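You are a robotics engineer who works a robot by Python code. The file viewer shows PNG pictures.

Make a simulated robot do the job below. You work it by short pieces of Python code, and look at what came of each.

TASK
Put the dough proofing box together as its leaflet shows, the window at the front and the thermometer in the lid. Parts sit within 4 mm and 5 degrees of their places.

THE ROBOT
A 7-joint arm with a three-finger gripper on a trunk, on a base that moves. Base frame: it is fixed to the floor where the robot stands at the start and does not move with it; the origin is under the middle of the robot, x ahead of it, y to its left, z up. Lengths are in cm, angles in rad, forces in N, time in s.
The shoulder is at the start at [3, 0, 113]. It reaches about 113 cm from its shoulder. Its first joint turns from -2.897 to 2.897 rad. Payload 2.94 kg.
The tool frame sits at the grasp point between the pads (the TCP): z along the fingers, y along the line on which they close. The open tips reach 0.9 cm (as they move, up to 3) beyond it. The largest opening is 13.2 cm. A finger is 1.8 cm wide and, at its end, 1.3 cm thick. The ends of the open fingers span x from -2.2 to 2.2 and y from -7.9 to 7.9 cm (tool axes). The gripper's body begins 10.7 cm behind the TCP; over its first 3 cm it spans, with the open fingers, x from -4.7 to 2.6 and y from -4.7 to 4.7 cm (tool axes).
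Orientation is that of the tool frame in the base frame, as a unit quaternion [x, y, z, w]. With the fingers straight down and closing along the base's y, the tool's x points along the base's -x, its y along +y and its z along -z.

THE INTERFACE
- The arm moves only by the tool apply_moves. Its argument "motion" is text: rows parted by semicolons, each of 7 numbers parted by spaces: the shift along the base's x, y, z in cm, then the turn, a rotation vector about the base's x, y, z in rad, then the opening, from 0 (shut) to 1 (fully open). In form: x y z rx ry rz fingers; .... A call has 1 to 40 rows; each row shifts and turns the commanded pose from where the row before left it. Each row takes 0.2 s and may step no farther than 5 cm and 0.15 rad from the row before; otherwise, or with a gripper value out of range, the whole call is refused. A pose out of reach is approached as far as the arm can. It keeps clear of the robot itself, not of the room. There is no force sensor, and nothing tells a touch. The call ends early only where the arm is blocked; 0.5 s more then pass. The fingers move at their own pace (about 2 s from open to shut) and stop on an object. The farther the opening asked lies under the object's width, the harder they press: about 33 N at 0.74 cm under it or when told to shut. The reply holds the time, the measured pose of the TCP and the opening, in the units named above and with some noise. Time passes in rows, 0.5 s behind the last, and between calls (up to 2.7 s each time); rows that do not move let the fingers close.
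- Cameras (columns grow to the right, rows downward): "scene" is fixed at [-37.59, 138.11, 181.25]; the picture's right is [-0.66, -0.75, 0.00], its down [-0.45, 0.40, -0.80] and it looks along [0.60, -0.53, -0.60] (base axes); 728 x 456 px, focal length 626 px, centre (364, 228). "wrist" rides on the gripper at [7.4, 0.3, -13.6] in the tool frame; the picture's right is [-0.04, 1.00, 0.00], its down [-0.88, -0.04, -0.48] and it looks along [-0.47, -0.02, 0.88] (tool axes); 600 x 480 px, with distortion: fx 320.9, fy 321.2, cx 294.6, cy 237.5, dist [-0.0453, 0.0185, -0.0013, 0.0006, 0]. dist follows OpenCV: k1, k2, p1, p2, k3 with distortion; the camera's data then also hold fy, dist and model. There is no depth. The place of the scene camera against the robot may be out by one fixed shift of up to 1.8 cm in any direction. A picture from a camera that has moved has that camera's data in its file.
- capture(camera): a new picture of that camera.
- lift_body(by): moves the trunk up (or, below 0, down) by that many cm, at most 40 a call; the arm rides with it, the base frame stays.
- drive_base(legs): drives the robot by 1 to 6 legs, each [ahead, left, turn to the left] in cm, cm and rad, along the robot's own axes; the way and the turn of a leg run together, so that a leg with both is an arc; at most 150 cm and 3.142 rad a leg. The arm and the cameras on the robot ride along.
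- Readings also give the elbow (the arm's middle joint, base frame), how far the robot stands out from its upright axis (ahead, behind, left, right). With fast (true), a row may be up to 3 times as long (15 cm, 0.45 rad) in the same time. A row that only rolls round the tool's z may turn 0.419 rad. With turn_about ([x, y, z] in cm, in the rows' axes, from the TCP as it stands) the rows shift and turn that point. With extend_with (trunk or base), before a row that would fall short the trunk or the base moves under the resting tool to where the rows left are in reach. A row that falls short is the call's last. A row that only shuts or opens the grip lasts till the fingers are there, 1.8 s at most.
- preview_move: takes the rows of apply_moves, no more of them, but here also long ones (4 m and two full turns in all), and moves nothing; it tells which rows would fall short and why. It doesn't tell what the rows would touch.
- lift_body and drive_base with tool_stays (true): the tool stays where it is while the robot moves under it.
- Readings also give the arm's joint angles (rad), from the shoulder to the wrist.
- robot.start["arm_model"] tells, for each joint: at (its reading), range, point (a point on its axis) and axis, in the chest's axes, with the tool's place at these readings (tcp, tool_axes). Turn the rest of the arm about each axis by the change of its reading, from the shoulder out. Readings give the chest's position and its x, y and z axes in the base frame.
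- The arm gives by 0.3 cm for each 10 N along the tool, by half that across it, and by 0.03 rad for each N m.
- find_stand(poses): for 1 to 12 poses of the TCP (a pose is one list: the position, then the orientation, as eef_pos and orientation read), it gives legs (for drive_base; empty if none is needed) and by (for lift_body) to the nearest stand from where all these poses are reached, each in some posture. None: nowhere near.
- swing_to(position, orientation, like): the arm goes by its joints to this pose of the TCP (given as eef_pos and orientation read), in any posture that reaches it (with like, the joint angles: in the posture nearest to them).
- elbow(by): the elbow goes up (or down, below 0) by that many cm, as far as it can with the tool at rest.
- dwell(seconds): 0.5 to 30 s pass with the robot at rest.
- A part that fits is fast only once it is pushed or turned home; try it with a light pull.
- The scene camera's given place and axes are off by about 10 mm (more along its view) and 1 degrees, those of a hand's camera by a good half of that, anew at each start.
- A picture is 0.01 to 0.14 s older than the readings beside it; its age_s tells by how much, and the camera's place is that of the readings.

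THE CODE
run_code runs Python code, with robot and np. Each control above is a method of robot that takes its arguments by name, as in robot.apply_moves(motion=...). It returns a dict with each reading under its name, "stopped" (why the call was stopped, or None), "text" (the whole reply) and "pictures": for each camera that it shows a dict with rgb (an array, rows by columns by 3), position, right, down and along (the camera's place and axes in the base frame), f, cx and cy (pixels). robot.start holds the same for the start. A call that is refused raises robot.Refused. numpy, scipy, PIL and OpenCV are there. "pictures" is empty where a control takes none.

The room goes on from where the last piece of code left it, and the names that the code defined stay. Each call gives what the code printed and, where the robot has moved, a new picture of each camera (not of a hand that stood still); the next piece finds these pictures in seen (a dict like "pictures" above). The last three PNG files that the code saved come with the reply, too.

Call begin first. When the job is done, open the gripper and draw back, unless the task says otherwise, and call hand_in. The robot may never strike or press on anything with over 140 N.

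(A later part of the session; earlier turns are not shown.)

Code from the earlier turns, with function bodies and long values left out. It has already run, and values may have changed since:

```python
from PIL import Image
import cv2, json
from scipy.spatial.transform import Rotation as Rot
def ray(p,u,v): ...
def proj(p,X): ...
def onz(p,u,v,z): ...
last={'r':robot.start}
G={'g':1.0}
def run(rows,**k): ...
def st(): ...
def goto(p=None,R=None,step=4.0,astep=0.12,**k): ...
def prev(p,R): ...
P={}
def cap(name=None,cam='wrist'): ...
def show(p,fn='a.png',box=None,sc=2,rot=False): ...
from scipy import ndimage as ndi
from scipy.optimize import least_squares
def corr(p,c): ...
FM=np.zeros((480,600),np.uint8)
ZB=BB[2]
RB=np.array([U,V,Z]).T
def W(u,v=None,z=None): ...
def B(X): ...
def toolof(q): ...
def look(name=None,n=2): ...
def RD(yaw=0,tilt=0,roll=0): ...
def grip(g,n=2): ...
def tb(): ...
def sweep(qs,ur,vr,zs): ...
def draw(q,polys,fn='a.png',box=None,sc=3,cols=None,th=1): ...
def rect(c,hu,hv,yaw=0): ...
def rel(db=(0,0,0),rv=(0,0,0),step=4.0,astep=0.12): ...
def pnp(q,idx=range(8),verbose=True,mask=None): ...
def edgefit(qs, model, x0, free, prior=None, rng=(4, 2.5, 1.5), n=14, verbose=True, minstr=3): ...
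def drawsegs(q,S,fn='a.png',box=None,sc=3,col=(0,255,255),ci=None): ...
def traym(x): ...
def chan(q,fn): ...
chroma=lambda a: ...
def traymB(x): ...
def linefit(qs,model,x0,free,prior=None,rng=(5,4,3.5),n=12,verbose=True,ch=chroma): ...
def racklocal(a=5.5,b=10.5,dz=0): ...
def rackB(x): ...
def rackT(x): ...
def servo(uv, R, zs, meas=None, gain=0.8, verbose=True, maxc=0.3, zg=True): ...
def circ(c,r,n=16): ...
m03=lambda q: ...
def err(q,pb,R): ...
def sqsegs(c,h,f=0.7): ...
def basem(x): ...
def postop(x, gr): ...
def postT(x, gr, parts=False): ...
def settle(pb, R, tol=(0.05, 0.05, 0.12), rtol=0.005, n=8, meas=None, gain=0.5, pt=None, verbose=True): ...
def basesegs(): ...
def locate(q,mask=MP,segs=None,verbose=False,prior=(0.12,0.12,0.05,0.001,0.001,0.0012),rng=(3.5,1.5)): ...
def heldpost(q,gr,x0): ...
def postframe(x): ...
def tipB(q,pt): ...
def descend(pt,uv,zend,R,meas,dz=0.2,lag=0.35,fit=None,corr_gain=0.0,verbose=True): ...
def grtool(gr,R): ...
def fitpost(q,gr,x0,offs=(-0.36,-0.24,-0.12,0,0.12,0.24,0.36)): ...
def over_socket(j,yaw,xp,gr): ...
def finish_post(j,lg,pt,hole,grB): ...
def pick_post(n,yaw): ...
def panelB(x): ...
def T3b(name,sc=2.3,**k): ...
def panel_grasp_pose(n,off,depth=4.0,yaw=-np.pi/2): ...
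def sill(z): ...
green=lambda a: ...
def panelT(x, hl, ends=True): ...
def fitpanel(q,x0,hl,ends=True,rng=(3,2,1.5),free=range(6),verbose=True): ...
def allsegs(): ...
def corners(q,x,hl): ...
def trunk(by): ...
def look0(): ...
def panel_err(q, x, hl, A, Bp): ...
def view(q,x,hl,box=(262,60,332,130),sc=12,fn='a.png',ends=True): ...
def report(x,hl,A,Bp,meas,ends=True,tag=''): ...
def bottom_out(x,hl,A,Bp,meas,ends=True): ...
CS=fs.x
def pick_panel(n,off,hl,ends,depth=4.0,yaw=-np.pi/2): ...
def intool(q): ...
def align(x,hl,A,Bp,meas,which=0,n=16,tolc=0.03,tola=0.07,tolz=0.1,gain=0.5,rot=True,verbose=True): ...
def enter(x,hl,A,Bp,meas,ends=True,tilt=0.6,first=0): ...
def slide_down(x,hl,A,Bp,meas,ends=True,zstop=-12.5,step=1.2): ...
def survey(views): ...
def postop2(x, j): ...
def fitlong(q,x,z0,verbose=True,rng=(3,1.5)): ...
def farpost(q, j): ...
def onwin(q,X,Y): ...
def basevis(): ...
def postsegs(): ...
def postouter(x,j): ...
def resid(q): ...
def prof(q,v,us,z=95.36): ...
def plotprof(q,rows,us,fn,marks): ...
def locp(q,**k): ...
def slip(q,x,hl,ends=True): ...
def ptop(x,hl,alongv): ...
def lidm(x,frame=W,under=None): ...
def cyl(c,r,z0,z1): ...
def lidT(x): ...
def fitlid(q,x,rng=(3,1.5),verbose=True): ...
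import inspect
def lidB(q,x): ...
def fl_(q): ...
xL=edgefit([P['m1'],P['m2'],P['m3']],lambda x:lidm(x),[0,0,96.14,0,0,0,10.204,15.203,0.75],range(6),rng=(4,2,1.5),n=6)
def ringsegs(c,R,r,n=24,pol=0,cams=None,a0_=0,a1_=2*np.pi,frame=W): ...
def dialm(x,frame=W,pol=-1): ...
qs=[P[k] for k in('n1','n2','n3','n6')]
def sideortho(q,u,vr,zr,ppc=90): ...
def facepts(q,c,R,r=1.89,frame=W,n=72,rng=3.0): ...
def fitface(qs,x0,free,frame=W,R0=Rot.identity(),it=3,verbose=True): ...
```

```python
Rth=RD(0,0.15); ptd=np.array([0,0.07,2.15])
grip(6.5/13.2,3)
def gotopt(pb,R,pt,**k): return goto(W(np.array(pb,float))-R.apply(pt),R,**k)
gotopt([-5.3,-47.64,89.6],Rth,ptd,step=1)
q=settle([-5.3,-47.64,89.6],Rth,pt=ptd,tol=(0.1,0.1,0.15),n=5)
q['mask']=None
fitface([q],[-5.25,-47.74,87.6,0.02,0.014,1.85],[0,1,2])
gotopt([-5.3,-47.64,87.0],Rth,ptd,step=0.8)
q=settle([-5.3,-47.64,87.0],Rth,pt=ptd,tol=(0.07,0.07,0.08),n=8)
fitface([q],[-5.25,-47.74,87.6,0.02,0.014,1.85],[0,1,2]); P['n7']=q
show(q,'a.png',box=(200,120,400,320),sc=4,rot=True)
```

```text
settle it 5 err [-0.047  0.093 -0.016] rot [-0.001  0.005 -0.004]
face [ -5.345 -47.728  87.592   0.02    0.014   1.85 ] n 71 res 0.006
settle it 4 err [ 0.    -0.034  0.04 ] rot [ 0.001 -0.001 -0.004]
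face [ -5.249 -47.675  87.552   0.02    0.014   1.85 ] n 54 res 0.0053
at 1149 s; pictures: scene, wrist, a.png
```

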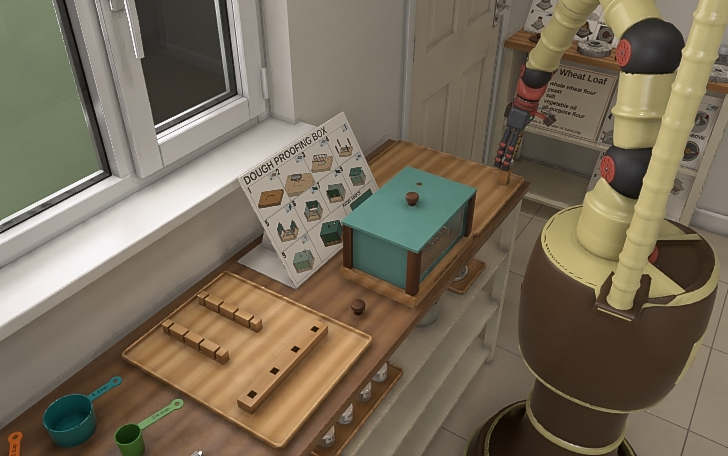

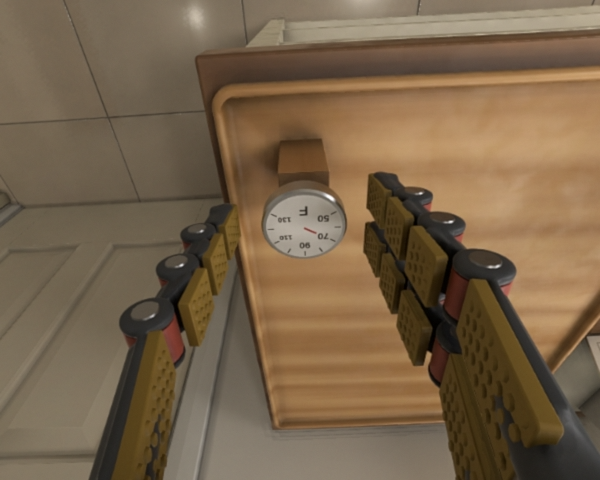

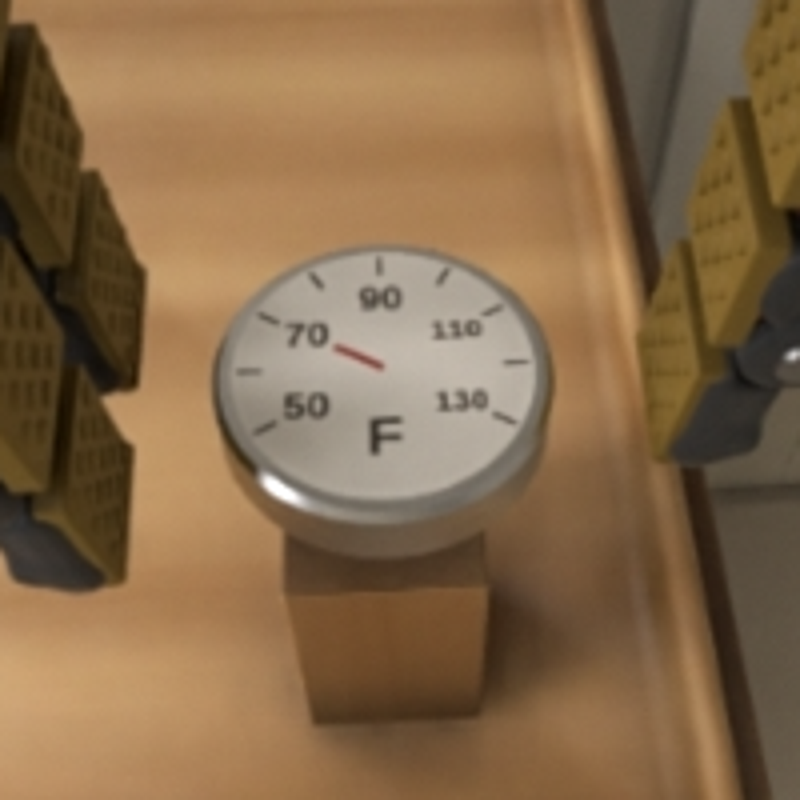

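```python
print(grip(4.9/13.2,3)); q=look('n8'); fitface([q],[-5.25,-47.7,87.56,0.02,0.014,1.85],[0,1,2]); print(tipB(q,ptd))
print(grip(4.2/13.2,3)); q=look('n9'); fitface([q],[-5.25,-47.7,87.56,0.02,0.014,1.85],[0,1,2]); print(tipB(q,ptd))
sheetims=[]
for k in('n8','n9'):
    show(P[k],'t.png',box=(225,130,385,290),sc=3.5,rot=True); sheetims.append(np.array(Image.open('t.png')))
import os; os.remove('t.png')
Image.fromarray(np.hstack(sheetims)).save('a.png')
```

```text
4.91
face [ -5.446 -47.645  87.872   0.02    0.014   1.85 ] n 55 res 0.0195
[ -5.242 -47.716  87.065]
4.17
face [ -5.218 -47.699  87.599   0.02    0.014   1.85 ] n 45 res 0.0042
[ -5.259 -47.632  87.147]
at 1153 s; pictures: scene, wrist, a.png
```

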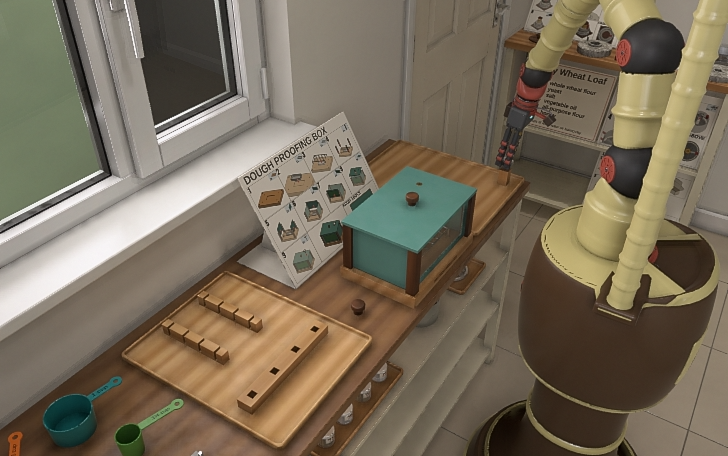

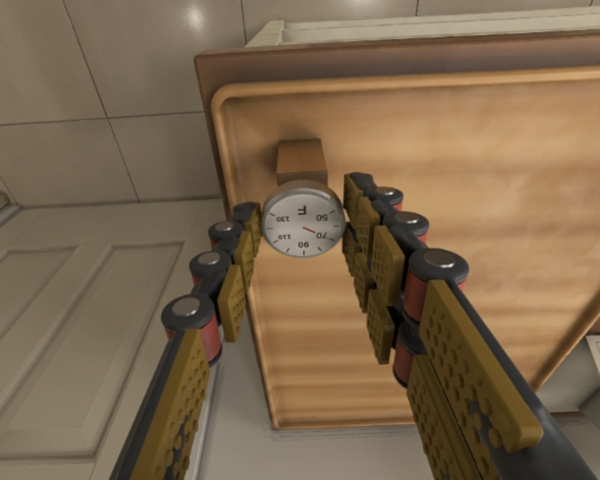

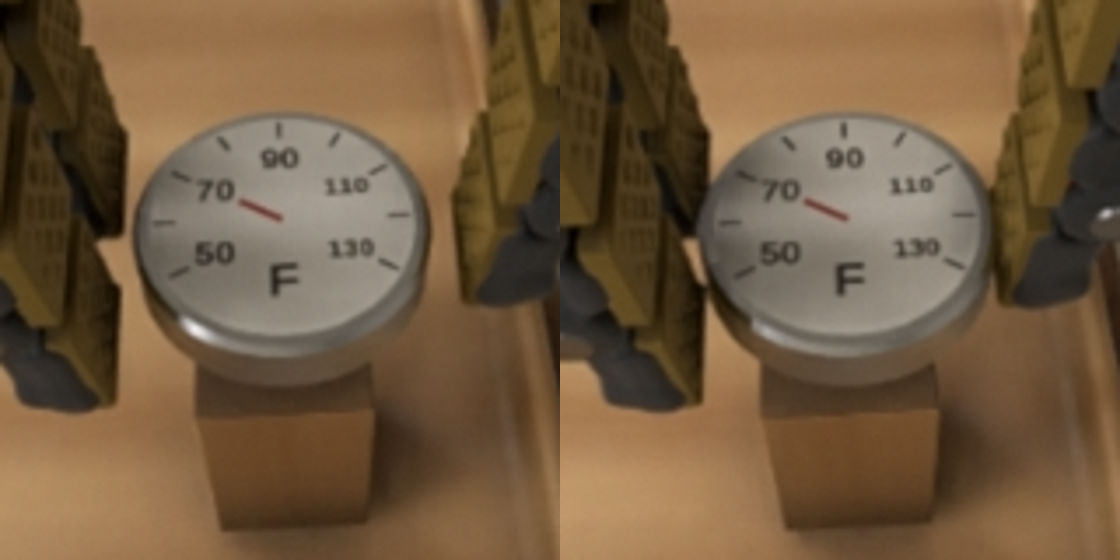

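```python
def crop(q,box=(225,130,385,290),sc=3.5):
    return np.array(Image.fromarray(q['rgb']).crop(box).resize((int((box[2]-box[0])*sc),int((box[3]-box[1])*sc)),Image.BICUBIC).rotate(180))
print(grip(3.6/13.2,3)); q=look('n10'); fitface([q],[-5.25,-47.7,87.56,0.02,0.014,1.85],[0,1,2]); print(tipB(q,ptd))
rel((0,0,1),step=0.35); q=look('n11'); print(tipB(q,ptd),last['r']['opening']);fitface([q],[-5.25,-47.7,88.56,0.02,0.014,1.85],[0,1,2])
Image.fromarray(np.hstack([crop(P[k]) for k in('n10','n11')])).save('a.png')
```

```text
4.09
face [ -5.235 -47.725  87.579   0.02    0.014   1.85 ] n 43 res 0.0057
[ -5.309 -47.68   87.013]
[ -5.369 -47.638  88.063] 4.09
face [ -5.31  -47.68   88.651   0.02    0.014   1.85 ] n 43 res 0.0066
at 1156 s; pictures: scene, wrist, a.png
```

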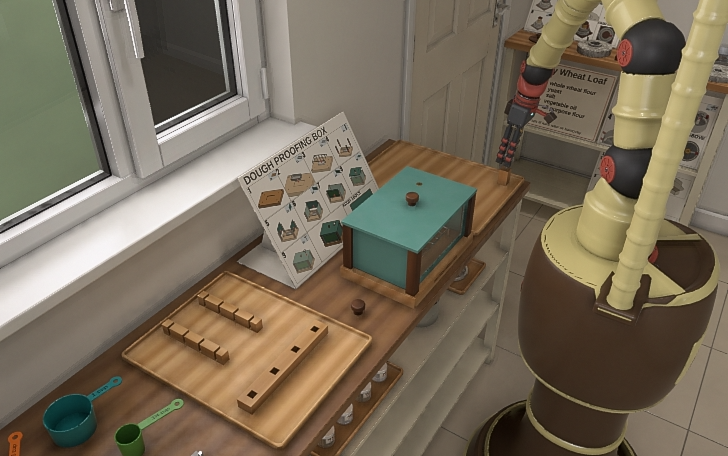

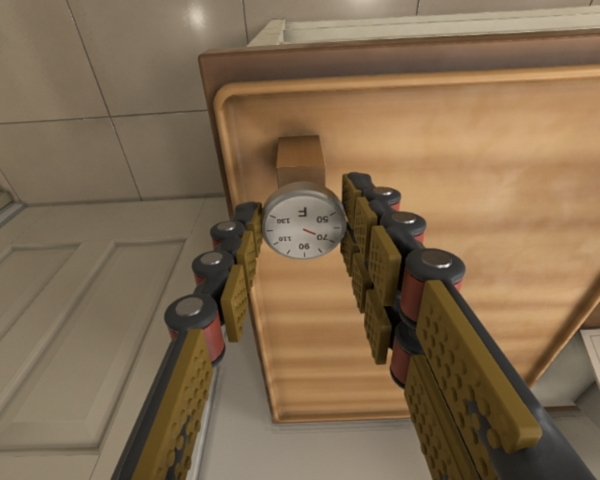

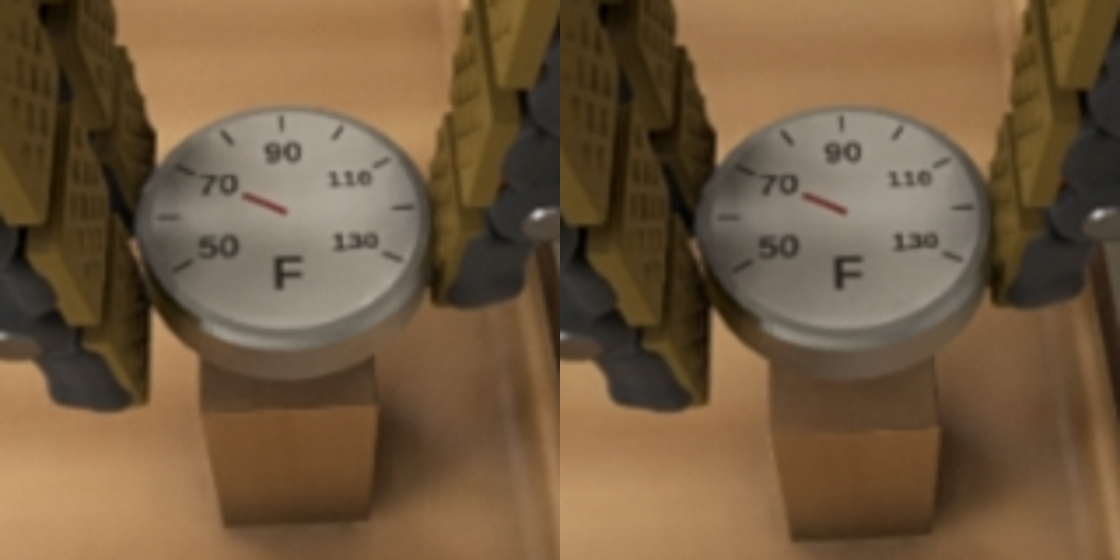

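```python
ims=[]
for i in range(3):
    rel((0,0,1.5),step=0.4); q=look('n%d'%(12+i)); print(tipB(q,ptd),last['r']['opening']); ims.append(crop(q,(245,100,365,270),3))
rel((0,0,3),step=1); q=look('n15'); print(tipB(q,ptd)); ims.append(crop(q,(245,100,365,270),3))
Image.fromarray(np.hstack(ims)).save('a.png')
```

```text
[ -5.343 -47.652  89.495] 4.09
[ -5.408 -47.78   91.195] 4.09
[ -5.181 -47.649  92.82 ] 4.09
[ -5.272 -47.656  95.793]
at 1163 s; pictures: scene, wrist, a.png
```

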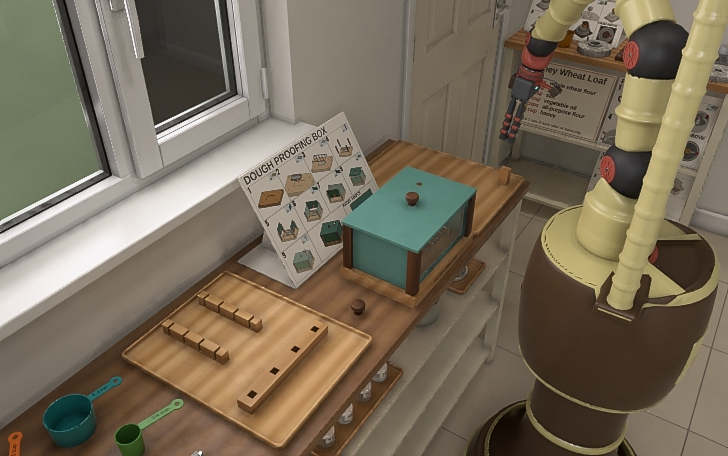

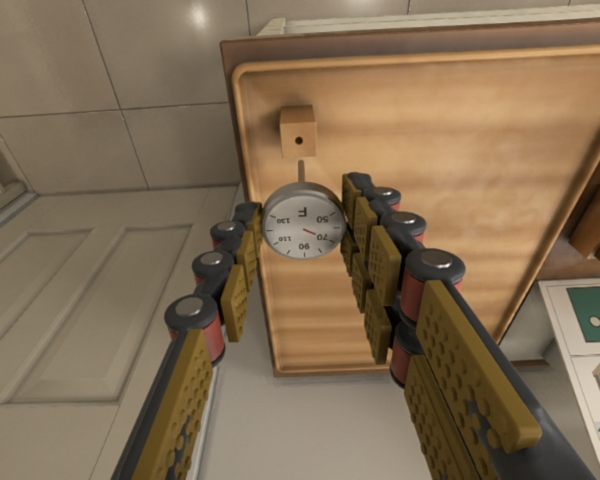

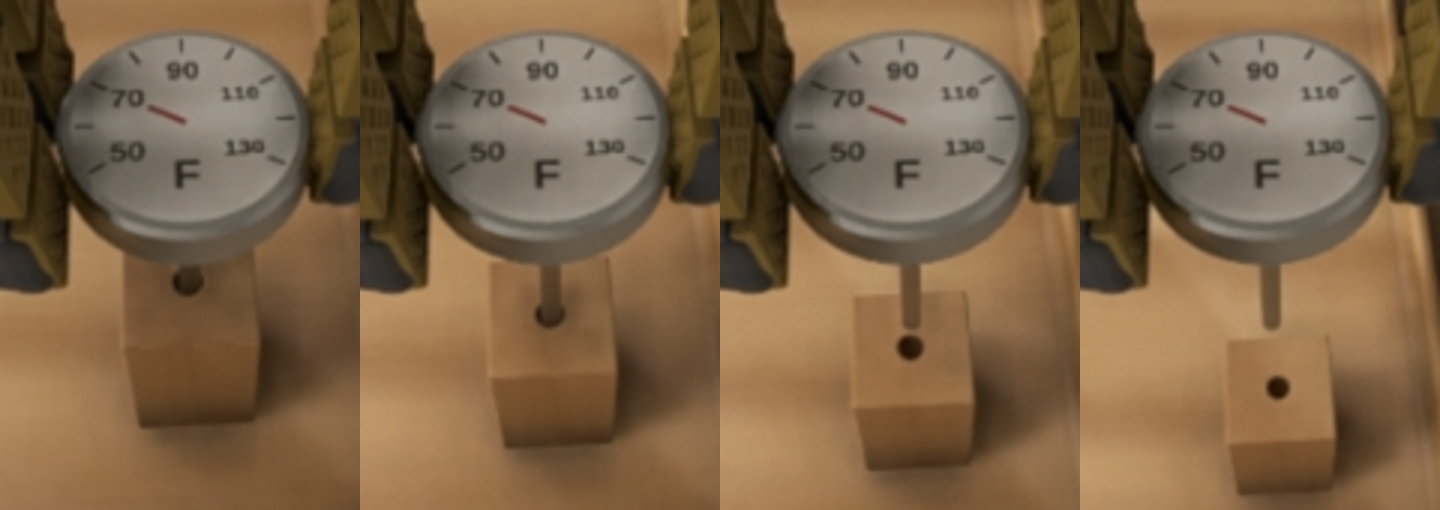

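```python
idf=lambda p:np.array(p,float)
q=P['n15']; t=intool(q); t['mask']=None
pT,RT=toolof(P['n10'])
c0=RT.inv().apply(W(-5.235,-47.725,87.58)-pT); Rd0=Rth.inv()*Rot.from_matrix(RB)
print(c0,Rd0.apply([0,0,1]))
for k in('n11','n13','n14','n15'):
    t=intool(P[k]); t['mask']=None
    xf=fitface([t],list(c0)+[0,0,1.85],[0,1,2],frame=idf,R0=Rd0)
    xf2=fitface([t],list(c0)+[0,0,1.85],[0,1,2,4],frame=idf,R0=Rd0)
im=q['rgb'][150:190,288:314].astype(int)
np.set_printoptions(linewidth=250)
print(im[4:36,6:20,0])
```

```text
[-0.158  0.025  1.601] [-0.149 -0.    -0.989]
face [-0.225  0.014  1.754  0.     0.     1.85 ] n 42 res 0.0084
face [0.249 0.118 0.775 0.    0.084 1.85 ] n 54 res 0.0114
face [-0.203  0.017  1.713  0.     0.     1.85 ] n 43 res 0.0057
face [0.196 0.105 0.9   0.    0.067 1.85 ] n 53 res 0.0095
face [-0.207  0.015  1.723  0.     0.     1.85 ] n 43 res 0.007
face [0.198 0.105 0.897 0.    0.068 1.85 ] n 54 res 0.0095
face [-0.189  0.023  1.68   0.     0.     1.85 ] n 43 res 0.0096
face [0.195 0.105 0.9   0.    0.066 1.85 ] n 54 res 0.0094
[[171 169 169 169 169 167 167 165 166 163 163 161 159 160]
 [169 168 169 169 168 168 167 165 164 163 162 161 158 158]
 [166 166 167 168 167 167 167 165 164 166 164 161 162 163]
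 [165 166 165 166 167 169 172 172 173 177 178 179 182 181]
 [166 167 167 169 169 172 172 172 177 180 181 183 183 183]
 [165 168 168 170 166 161 154 155 165 176 183 183 184 182]
 [167 169 169 169 155 130 120 121 134 158 181 183 182 184]
 [168 170 172 166 134 108 104 105 110 133 171 184 183 185]
 [171 172 172 165 122 103 100 104 107 125 166 183 185 185]
 [173 174 174 162 119 103 104 104 107 123 162 184 187 186]
 [175 176 175 163 120 104 104 104 106 122 160 186 187 188]
 [177 178 179 165 121 103 104 104 106 118 157 184 187 189]
 [179 179 180 168 122 103 104 103 106 117 154 183 189 188]
 [178 180 181 170 122 102 103 104 106 116 149 183 188 188]
 [180 179 182 171 122 102 103 103 107 115 148 182 188 186]
 [178 180 180 169 123 102 100 103 105 114 144 181 186 185]
 [179 178 180 167 122 102 101 102 104 112 140 177 184 183]
 [179 178 178 168 121 101  99 102 103 111 137 174 183 182]
 [177 178 177 168 120 101 100 101 105 110 133 172 181 181]
 [178 177 179 169 121 100 100 101 103 110 134 168 178 178]
 [177 177 179 170 123 101 100  99 102 109 132 165 176 176]
 [177 176 176 169 122 101 100 100 102 108 130 164 175 176]
 [175 177 176 168 122 101 100 100 102 106 129 161 175 176]
 [176 175 174 167 121 102  99  99 102 107 128 160 174 174]
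 [171 173 174 165 120 101  98  99 102 106 125 157 171 173]
 [170 171 171 162 120 100  99  97 101 105 123 155 172 175]
 [167 167 167 159 119  99  97  98  99 104 121 150 167 171]
 [160 159 157 150 117  99  97  98  98 100 109 127 140 145]
 [131 124 119 115 105  99  96  96  96  95  96 101 104 107]
 [106 105 102 101 100  99  97  95  94  92  92  91  90  89]
 [102 103 101  99 100  98  98  96  94  93  91  90  89  87]
 [102 103 102 102 101  99  98  97  95  93  92  91  88  87]]
at 1163 s; pictures: none, as the robot has not moved
```

```python
t=intool(P['n15']); o,d=ray(t,300.55,162.3)
for L in(7.6,7.8,8.0,8.1,8.3):
    s=np.linspace(15,30,3000); X=o+d*s[:,None]; i=np.argmin(np.abs(np.linalg.norm(X-c0,axis=1)-L)); ax=(X[i]-c0)/L
    print(L,X[i],'axis in box',Rth.apply(ax)@RB, 'z at pick',B(pT+RT.apply(X[i])))
    if L==7.8: tip=X[i].copy()
for k in('n14','n15'):
    q=P[k]; c=proj(q,W(-5.33,-47.62,84.5)[None])[0]; x0,y0=int(c[0])-7,int(c[1])-5
    g=q['rgb'][y0:y0+12,x0:x0+15,0].astype(float); w=np.clip(110-g,0,None); cy,cx=ndi.center_of_mass(w)
    print(k,B(onz(q,x0+cx,y0+cy,84.5)))
rel((0,0,15),step=2.5)
gotopt([3.1,-8.87,102.5],Rth,tip,step=3)
q=look('o1'); print(tipB(q,tip)); st()
Image.fromarray(crop(q,(225,80,385,290),4)).save('a.png')
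```

```text
7.6 [1.08  0.128 9.098] axis in box [-0.014  0.014 -1.   ] z at pick [ -5.343 -47.624  79.983]
7.8 [1.022 0.131 9.31 ] axis in box [-0.002  0.014 -1.   ] z at pick [ -5.254 -47.622  79.781]
8.0 [0.965 0.134 9.523] axis in box [ 0.009  0.014 -1.   ] z at pick [ -5.166 -47.62   79.579]
8.1 [0.938 0.135 9.624] axis in box [ 0.014  0.014 -1.   ] z at pick [ -5.124 -47.618  79.483]
8.3 [0.88  0.138 9.836] axis in box [ 0.025  0.014 -1.   ] z at pick [ -5.035 -47.616  79.282]
n14 [ -5.283 -47.531  84.5  ]
n15 [ -5.269 -47.662  84.5  ]
[  3.344  -8.833 102.426]
t 1168.6 pos [54.99, 38.75, 111.81] q [-0.127, 0.989, 0.007, 0.076] open 4.09 J [0.028, -0.178, 0.52, 1.833, -0.002, 0.812, -0.002]
at 1169 s; pictures: scene, wrist, a.png
```

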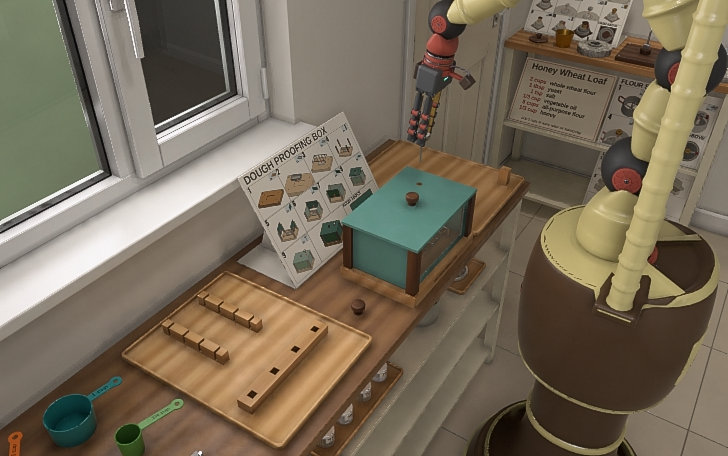

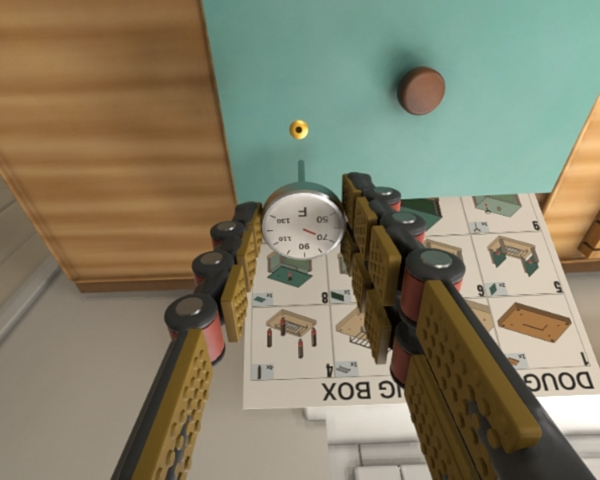

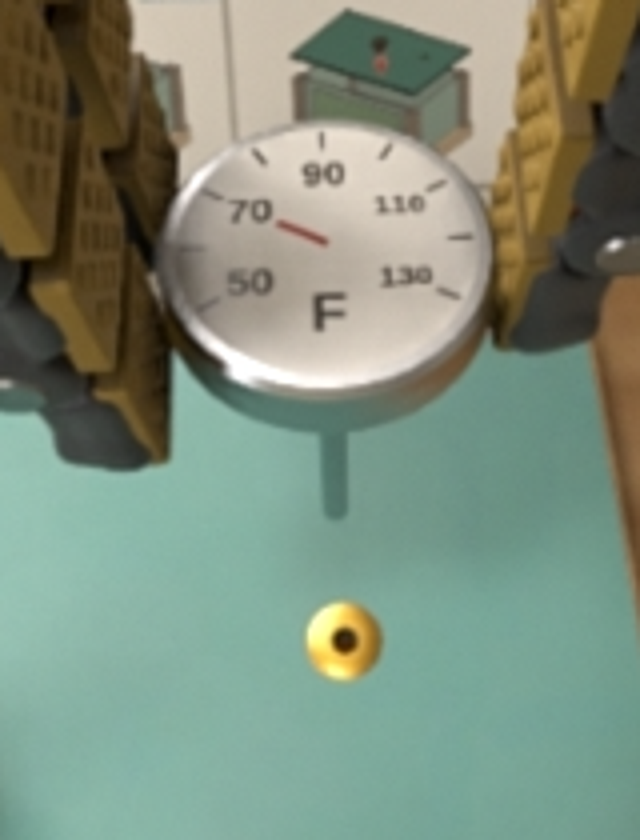

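```python
ZL=96.14
def holeB(q,h0=(3.1,-8.87),r=0.8):
    rgb=q['rgb'].astype(np.float32); ch=cv2.GaussianBlur(rgb[...,0]-0.5*rgb[...,1]-0.5*rgb[...,2],(0,0),0.5)
    h=np.array(h0,float)
    for it in range(2):
        pts=[]
        for a in np.linspace(0,2*np.pi,48,endpoint=False):
            if np.cos(a)>0.8: continue
            rr=np.arange(0.5,1.15,0.01); X=np.c_[h[0]+rr*np.cos(a),h[1]+rr*np.sin(a),np.full(len(rr),ZL)]
            uv=proj(q,W(X)); pr=ndi.map_coordinates(ch,[uv[:,1],uv[:,0]],order=1)
            g=ndi.gaussian_filter1d(-np.gradient(pr),4,mode='nearest'); i=np.argmax(g)
            if 0<i<len(g)-1: pts.append(X[i,:2])
        pts=np.array(pts); ff=least_squares(lambda y:np.r_[np.linalg.norm(pts-y[:2],axis=1)-y[2],(y[2]-r)*3],np.r_[h,r],loss='soft_l1',f_scale=0.02); h=ff.x[:2]
    return ff.x
for k in('m3','m4','m5','o1'): print(k,holeB(P[k]))
axT=(tip-c0)/np.linalg.norm(tip-c0)
aw=Rth.apply(axT); cr=np.cross(aw,[0,0,-1.]); Rins=Rot.from_rotvec(cr)*Rth; print(cr@RB)
gotopt([3.1,-8.87,98.0],Rins,tip,step=1.5)
q=settle([3.1,-8.87,97.3],Rins,pt=tip,tol=(0.08,0.08,0.12),n=6); P['o2']=q
print(holeB(q),tipB(q,tip))
S=cap('so2','scene'); S=P['so2']
def tipdraw(q,sc=10):
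    h=holeB(q); X=tipB(q,tip)
    im=draw(q,[circ([h[0],h[1],ZL],0.28),circ([h[0],h[1],ZL],0.8),circ([X[0],X[1],ZL],0.2),circ(X,0.2)],fn=None,box=(278,132,324,186),sc=sc,cols=[(0,255,255),(0,255,255),(255,0,0),(255,0,255)])
    return im[::-1,::-1]
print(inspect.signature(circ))
```

```text
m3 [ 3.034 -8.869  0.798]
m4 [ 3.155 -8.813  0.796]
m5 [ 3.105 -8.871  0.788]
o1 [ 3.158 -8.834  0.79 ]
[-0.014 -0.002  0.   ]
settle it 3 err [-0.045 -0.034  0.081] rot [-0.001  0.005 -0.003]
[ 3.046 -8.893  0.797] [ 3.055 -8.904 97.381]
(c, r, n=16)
at 1174 s; pictures: scene, wrist
```

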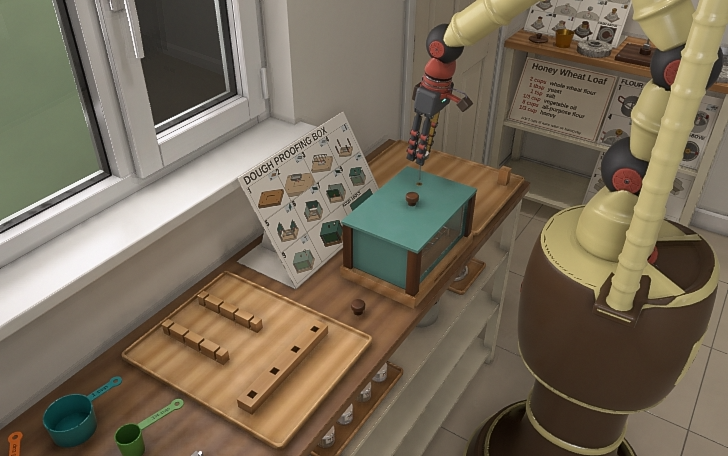

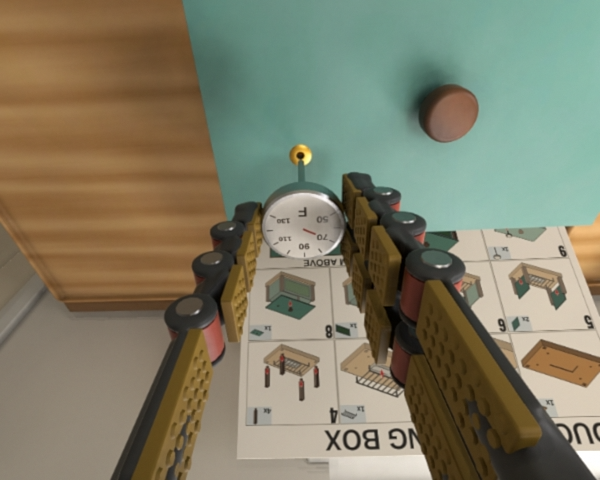

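```python
a=np.ascontiguousarray(tipdraw(P['o2'],12)); b=crop(P['o2'],(278,132,324,186),12)
S=P['so2']; s=np.array(Image.fromarray(S['rgb']).crop((405,155,435,191)).resize((540,648),Image.BICUBIC))
Image.fromarray(np.hstack([a,b,s])).save('a.png')
Sc=corr(S,CS); print(proj(Sc,W(np.array([[3.05,-8.89,96.14],[3.05,-8.89,97.38],[3.05,-8.89,101]]))))
```

```text
[[419.126 184.128]
 [419.397 179.942]
 [420.204 167.498]]
at 1174 s; pictures: a.png
```

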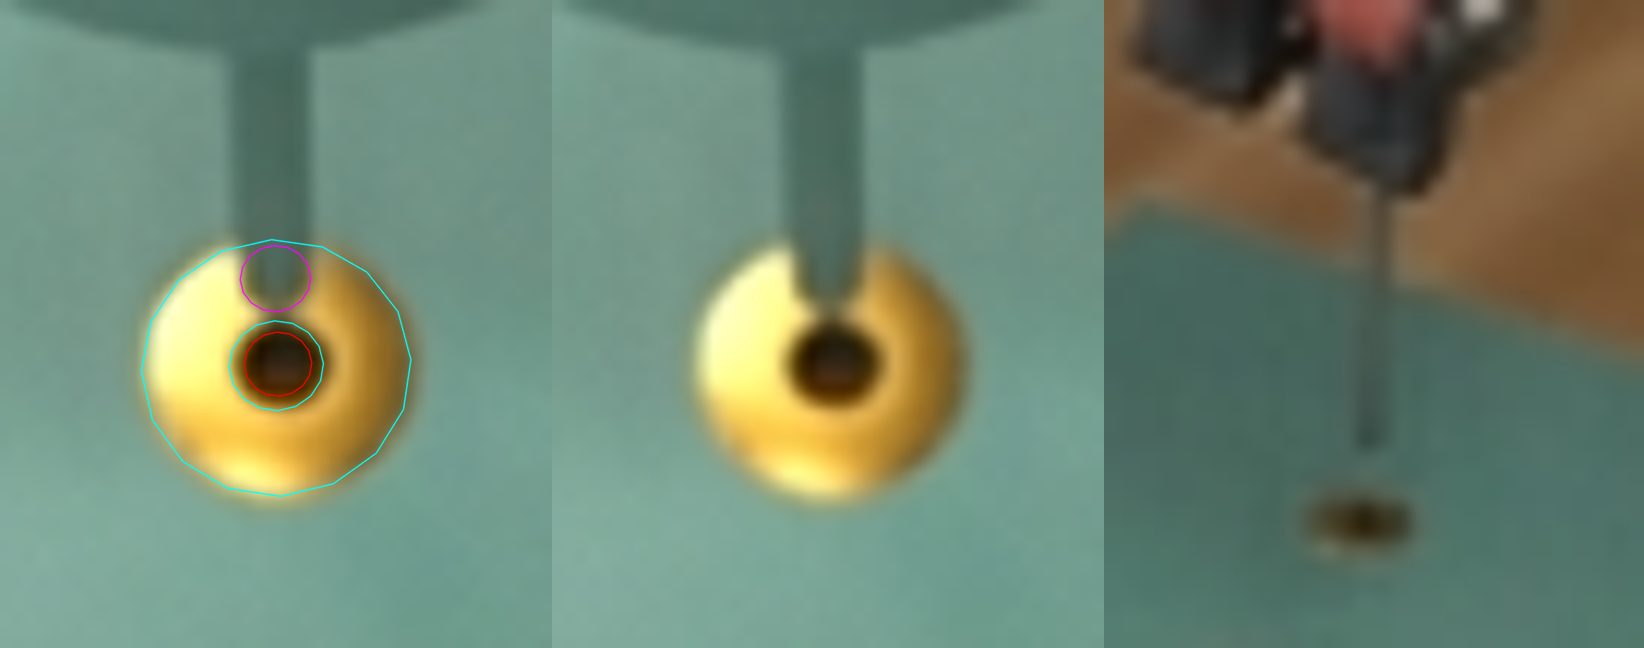

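```python
def herr(q):
    h=holeB(q)[:2]+[0.005,-0.03]; X=tipB(q,tip); return X[:2]-h,X[2]
def tiprow(d):
    return run([list(RB@np.array(d,float))+[0,0,0,G['g']]])
ims=[]
q=look(); e,z=herr(q)
for i in range(10):
    dz=np.clip((96.42-z)*(0.8 if i<3 else 0.5),-0.35,0.2)
    tiprow([-e[0]*0.5,-e[1]*0.5,dz]); q=look(n=1); e,z=herr(q); print(i,e,round(z,3))
    if z<96.52 and np.linalg.norm(e)<0.06: break
ims.append(crop(q,(278,138,324,186),9)); zc=z
if np.linalg.norm(e)<0.08:
    for i in range(3):
        dz=0.45 if i==0 else 0.25
        tiprow([-e[0]*0.5,-e[1]*0.5,-dz]); zc-=dz; q=look(n=1); e,z=herr(q); print('cmd',round(zc,2),e,round(z,3)); ims.append(crop(q,(278,138,324,186),9))
        if z-zc>0.22: print('lag'); break
Image.fromarray(np.hstack(ims)).save('a.png')
```

```text
0 [-0.087  0.008] 97.121
1 [-0.028  0.055] 96.786
2 [0.003 0.097] 96.38
3 [-0.028 -0.035] 96.532
4 [0.045 0.011] 96.372
cmd 95.92 [ 0.024 -0.05 ] 95.879
cmd 95.67 [ 0.006 -0.001] 95.656
cmd 95.42 [-0.047 -0.025] 95.375
at 1181 s; pictures: scene, wrist, a.png
```

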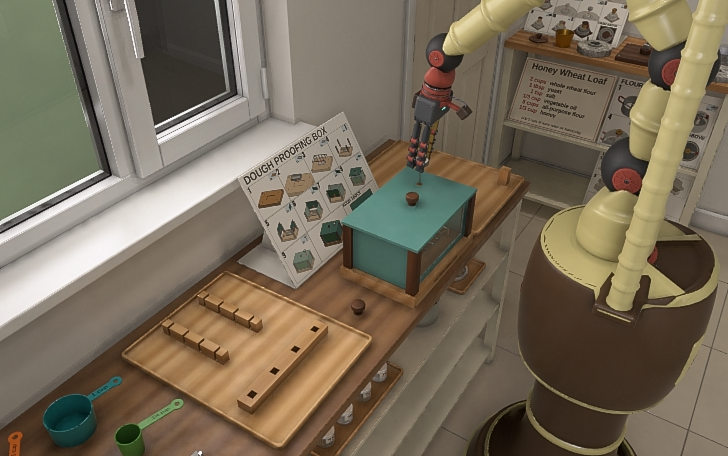

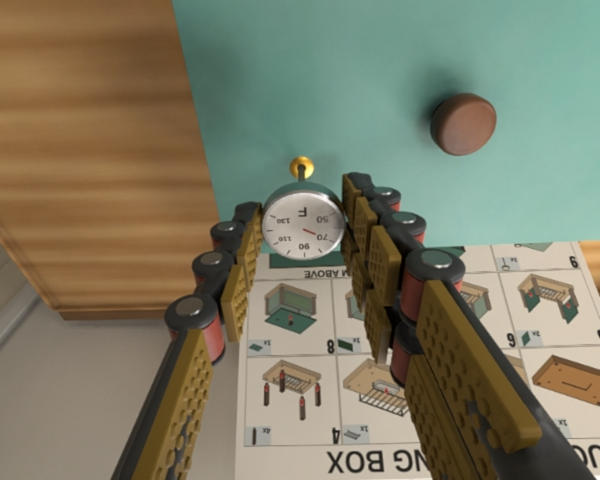

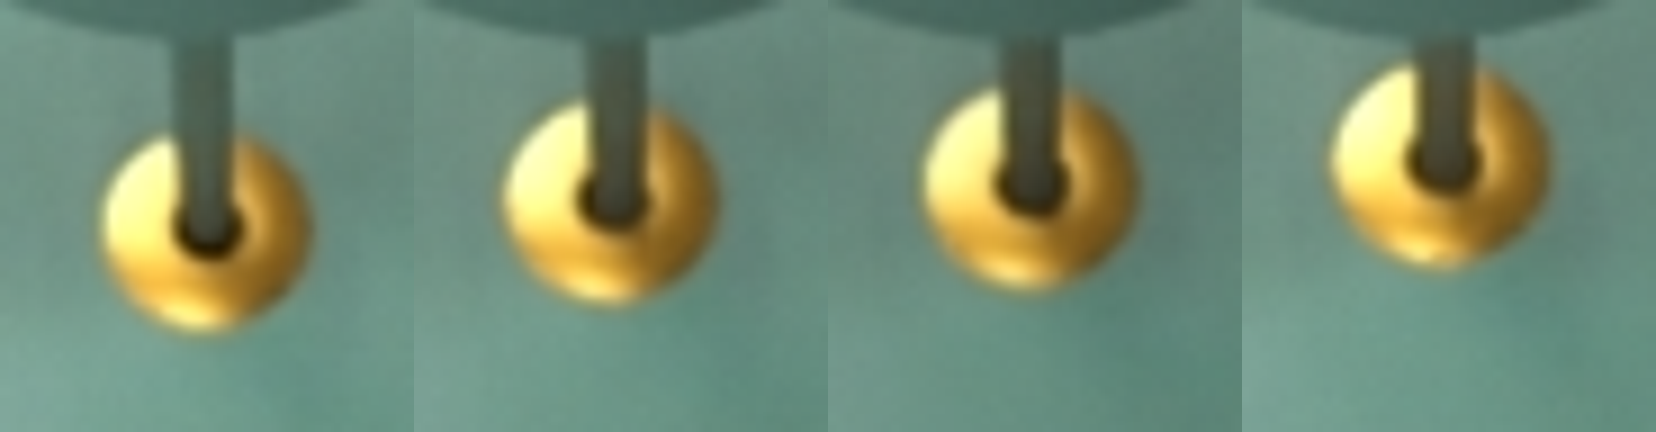

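```python
q=look(); h=holeB(q)[:2]+[0.005,-0.03]; print(h,tipB(q,tip))
ZBs=ZB
q,lag=descend(tip,(3.08,-8.9),90.7,Rins,meas=lambda q:q,dz=0.45,lag=0.3,corr_gain=0.4)
print(tipB(q,tip)); P['o3']=q
Image.fromarray(np.hstack([crop(P['o2']),crop(q)])).save('a.png')
```

```text
[ 3.067 -8.993] [ 3.023 -9.015 95.375]
cmd 12.56 tip [ 0.145 -0.013 12.632] rot [-0.001  0.004 -0.002] 
cmd 12.11 tip [-0.031 -0.041 12.207] rot [-0.001  0.004 -0.003] 
cmd 11.66 tip [-0.125  0.08  11.677] rot [-0.001  0.004 -0.002] 
cmd 11.21 tip [ 0.084  0.063 11.273] rot [-0.001  0.004 -0.003] 
cmd 10.76 tip [-0.021  0.023 10.696] rot [-0.001  0.003 -0.003] 
cmd 10.31 tip [ 0.046 -0.076 10.285] rot [-0.001  0.003 -0.003] 
cmd 9.86 tip [-0.004 -0.026  9.85 ] rot [-0.     0.004 -0.003] 
cmd 9.41 tip [-0.007  0.014  9.469] rot [-0.001  0.004 -0.003] 
cmd 8.96 tip [ 0.048 -0.003  9.079] rot [ 0.     0.005 -0.003] 
cmd 8.51 tip [ 0.006 -0.05   8.467] rot [-0.001  0.005 -0.004] 
cmd 8.33 tip [ 0.055 -0.001  8.41 ] rot [-0.001  0.004 -0.003] 
[ 3.135 -8.901 90.779]
at 1192 s; pictures: scene, wrist, a.png
```

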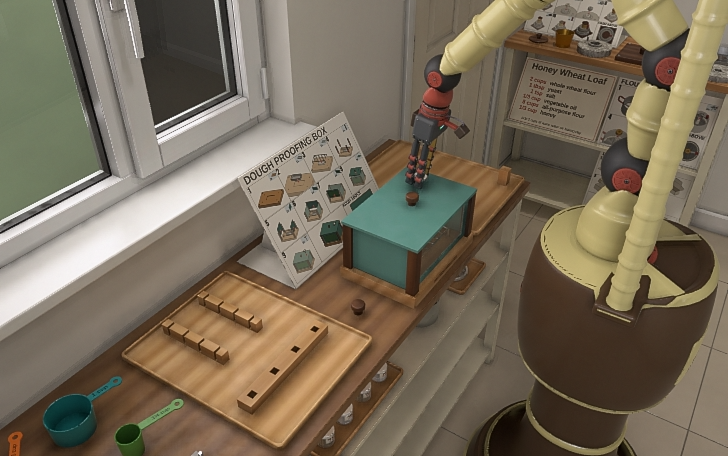

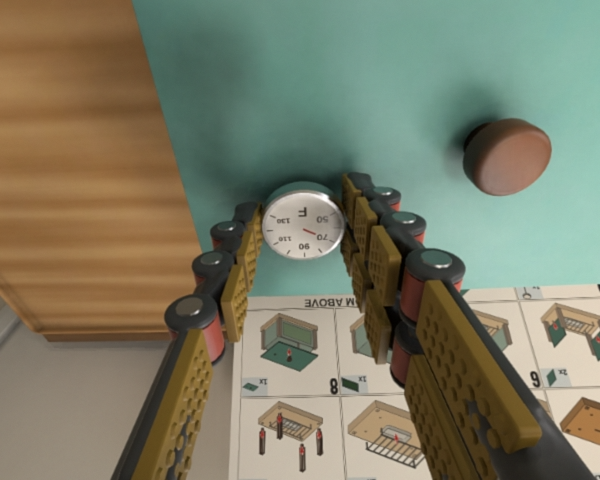

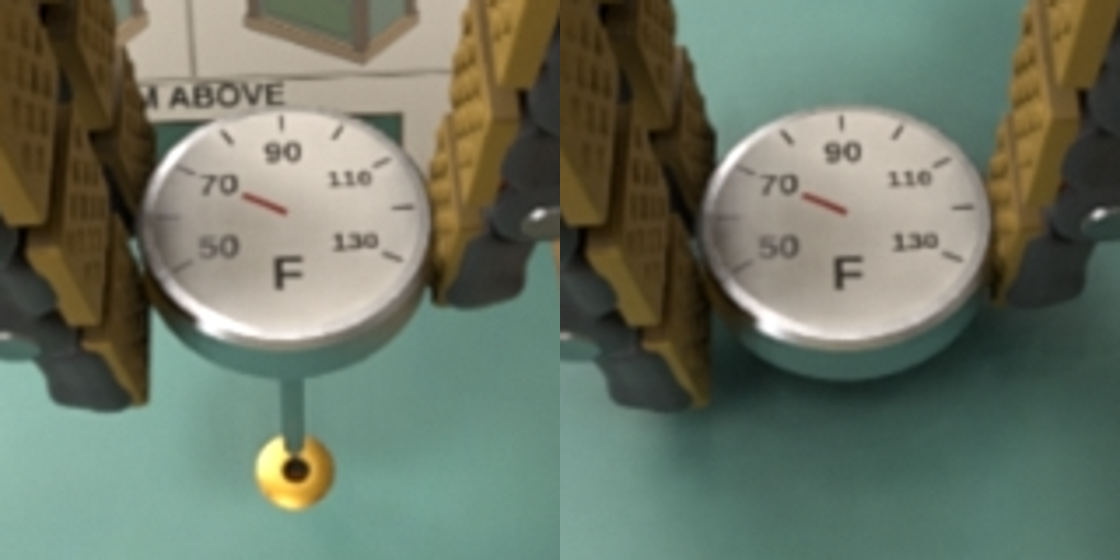

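```python
q,lag=descend(tip,(3.08,-8.9),89.7,Rins,meas=lambda q:q,dz=0.15,lag=0.25,corr_gain=0.3)
print(tipB(q,tip), 'face',tipB(q,c0),'finger corner',tipB(q,[2.2,2.5,3.0])); P['o4']=q
Image.fromarray(np.hstack([crop(P['o3']),crop(q)])).save('a.png')
```

```text
cmd 8.26 tip [-0.034  0.     8.241] rot [-0.001  0.004 -0.004] 
cmd 8.11 tip [-0.147  0.075  8.056] rot [-0.     0.004 -0.002] 
cmd 7.96 tip [-0.011  0.06   7.995] rot [-0.001  0.005 -0.003] 
cmd 7.81 tip [0.049 0.073 7.796] rot [-0.001  0.005 -0.003] 
cmd 7.66 tip [0.057 0.083 7.783] rot [-0.001  0.005 -0.003] 
cmd 7.51 tip [0.045 0.045 7.78 ] rot [ 0.002  0.003 -0.003] 
lagging
[ 3.125 -8.855 90.149] face [ 3.146 -8.872 97.948] finger corner [ 1.029 -6.41  96.186]
at 1198 s; pictures: scene, wrist, a.png
```

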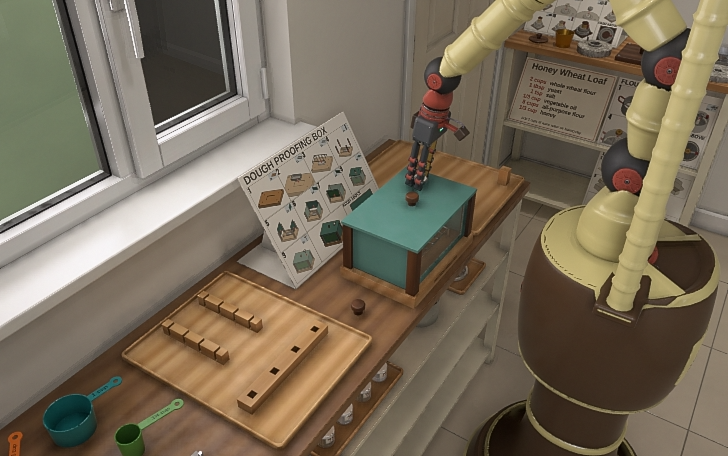

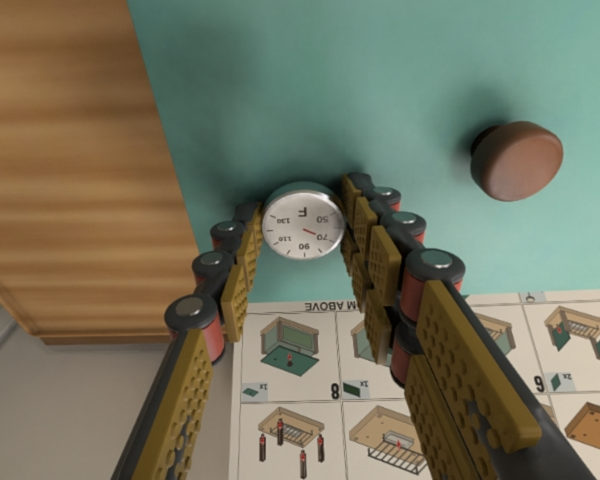

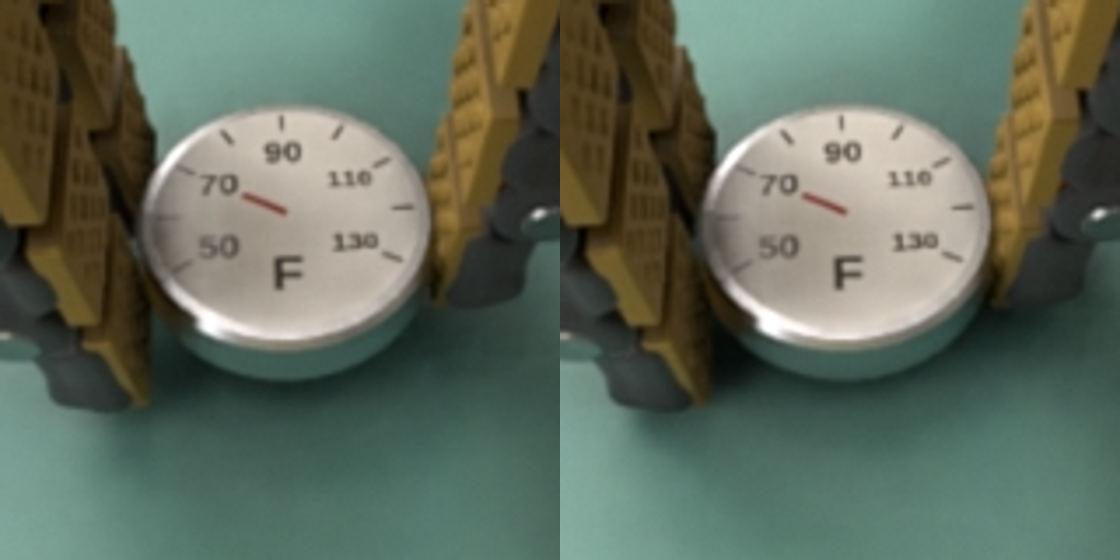

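```python
rel((0,0,0.25)); q=look(); print(tipB(q,c0))
print(grip(4.8/13.2,2)); print(grip(6.0/13.2,3))
rel((0,0,5),step=1.2)
grip(1.0,3)
q=look('p1'); q['mask']=None; fitface([q],[3.1,-8.88,97.95,0,0,1.85],[0,1,2])
goto(W(4,-9,106),RD(0,-0.25)); q=look('p2'); q['mask']=None; fitface([q],[3.1,-8.88,97.95,0,0,1.85],[0,1,2])
goto(W(-8,0,118),RD(0,-0.35)); q=look('p3'); q['mask']=FM
xL2=edgefit([q],lambda x:lidm(x),xL,[0,1,2,5],rng=(3,1.5),n=6)
show(q,'a.png',sc=1.5,rot=True)
```

```text
[ 3.092 -8.887 97.846]
4.79
5.99
face [ 2.713 -8.862 98.937  0.     0.     1.85 ] n 60 res 0.0302
face [ 3.163 -8.949 98.074  0.     0.     1.85 ] n 66 res 0.0103
fit [ 0.013  0.138 96.095 -0.004  0.006  0.003 10.204 15.203  0.75 ] n 95 med res 0.14
at 1209 s; pictures: scene, wrist, a.png
```

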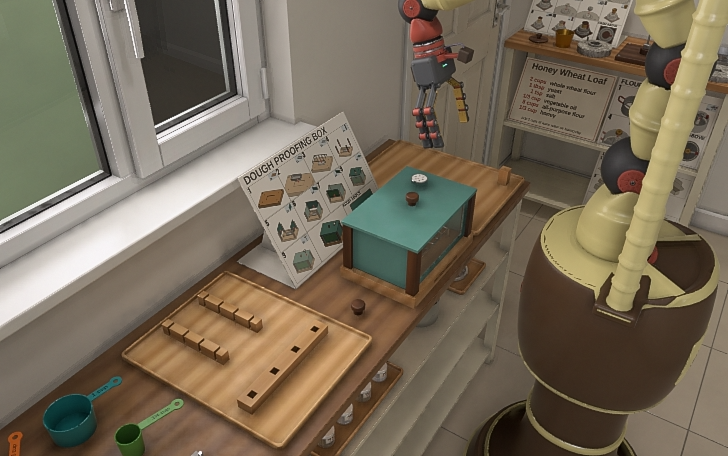

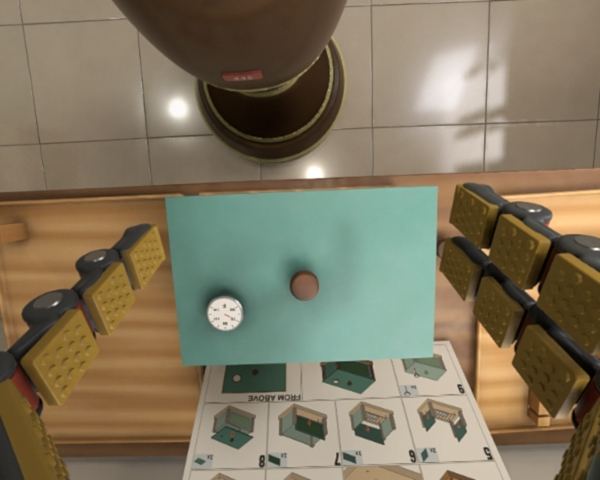

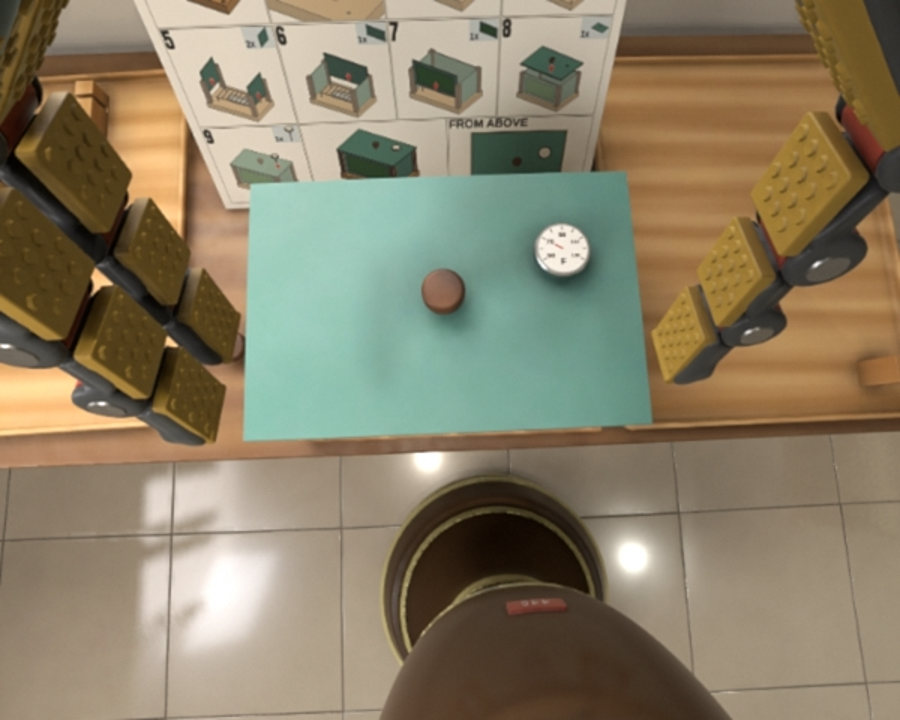

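```python
goto(W(0,-28,114),RD(0,0)); goto(W(2,-28,112),RD(np.pi/2,0)); st()
prev(W(2,-22,100),RD(np.pi/2,0.8))
im=draw(P['p1'],[circ([3.1,-8.88,97.95],1.85,32),circ([3.1,-8.88,97.8],2.1,32),circ([3.1,-8.88,96.9],2.1,32)],fn='a.png',box=(250,130,360,240),sc=7)
```

```text
t 1215.5 pos [59.25, 19.87, 112.11] q [0.79, -0.613, -0.002, 0.002] open 13.2 J [0.415, 0.002, 0.464, 1.662, 0.0, 1.016, -1.957]
every row is in reach
at 1215 s; pictures: scene, wrist, a.png
```

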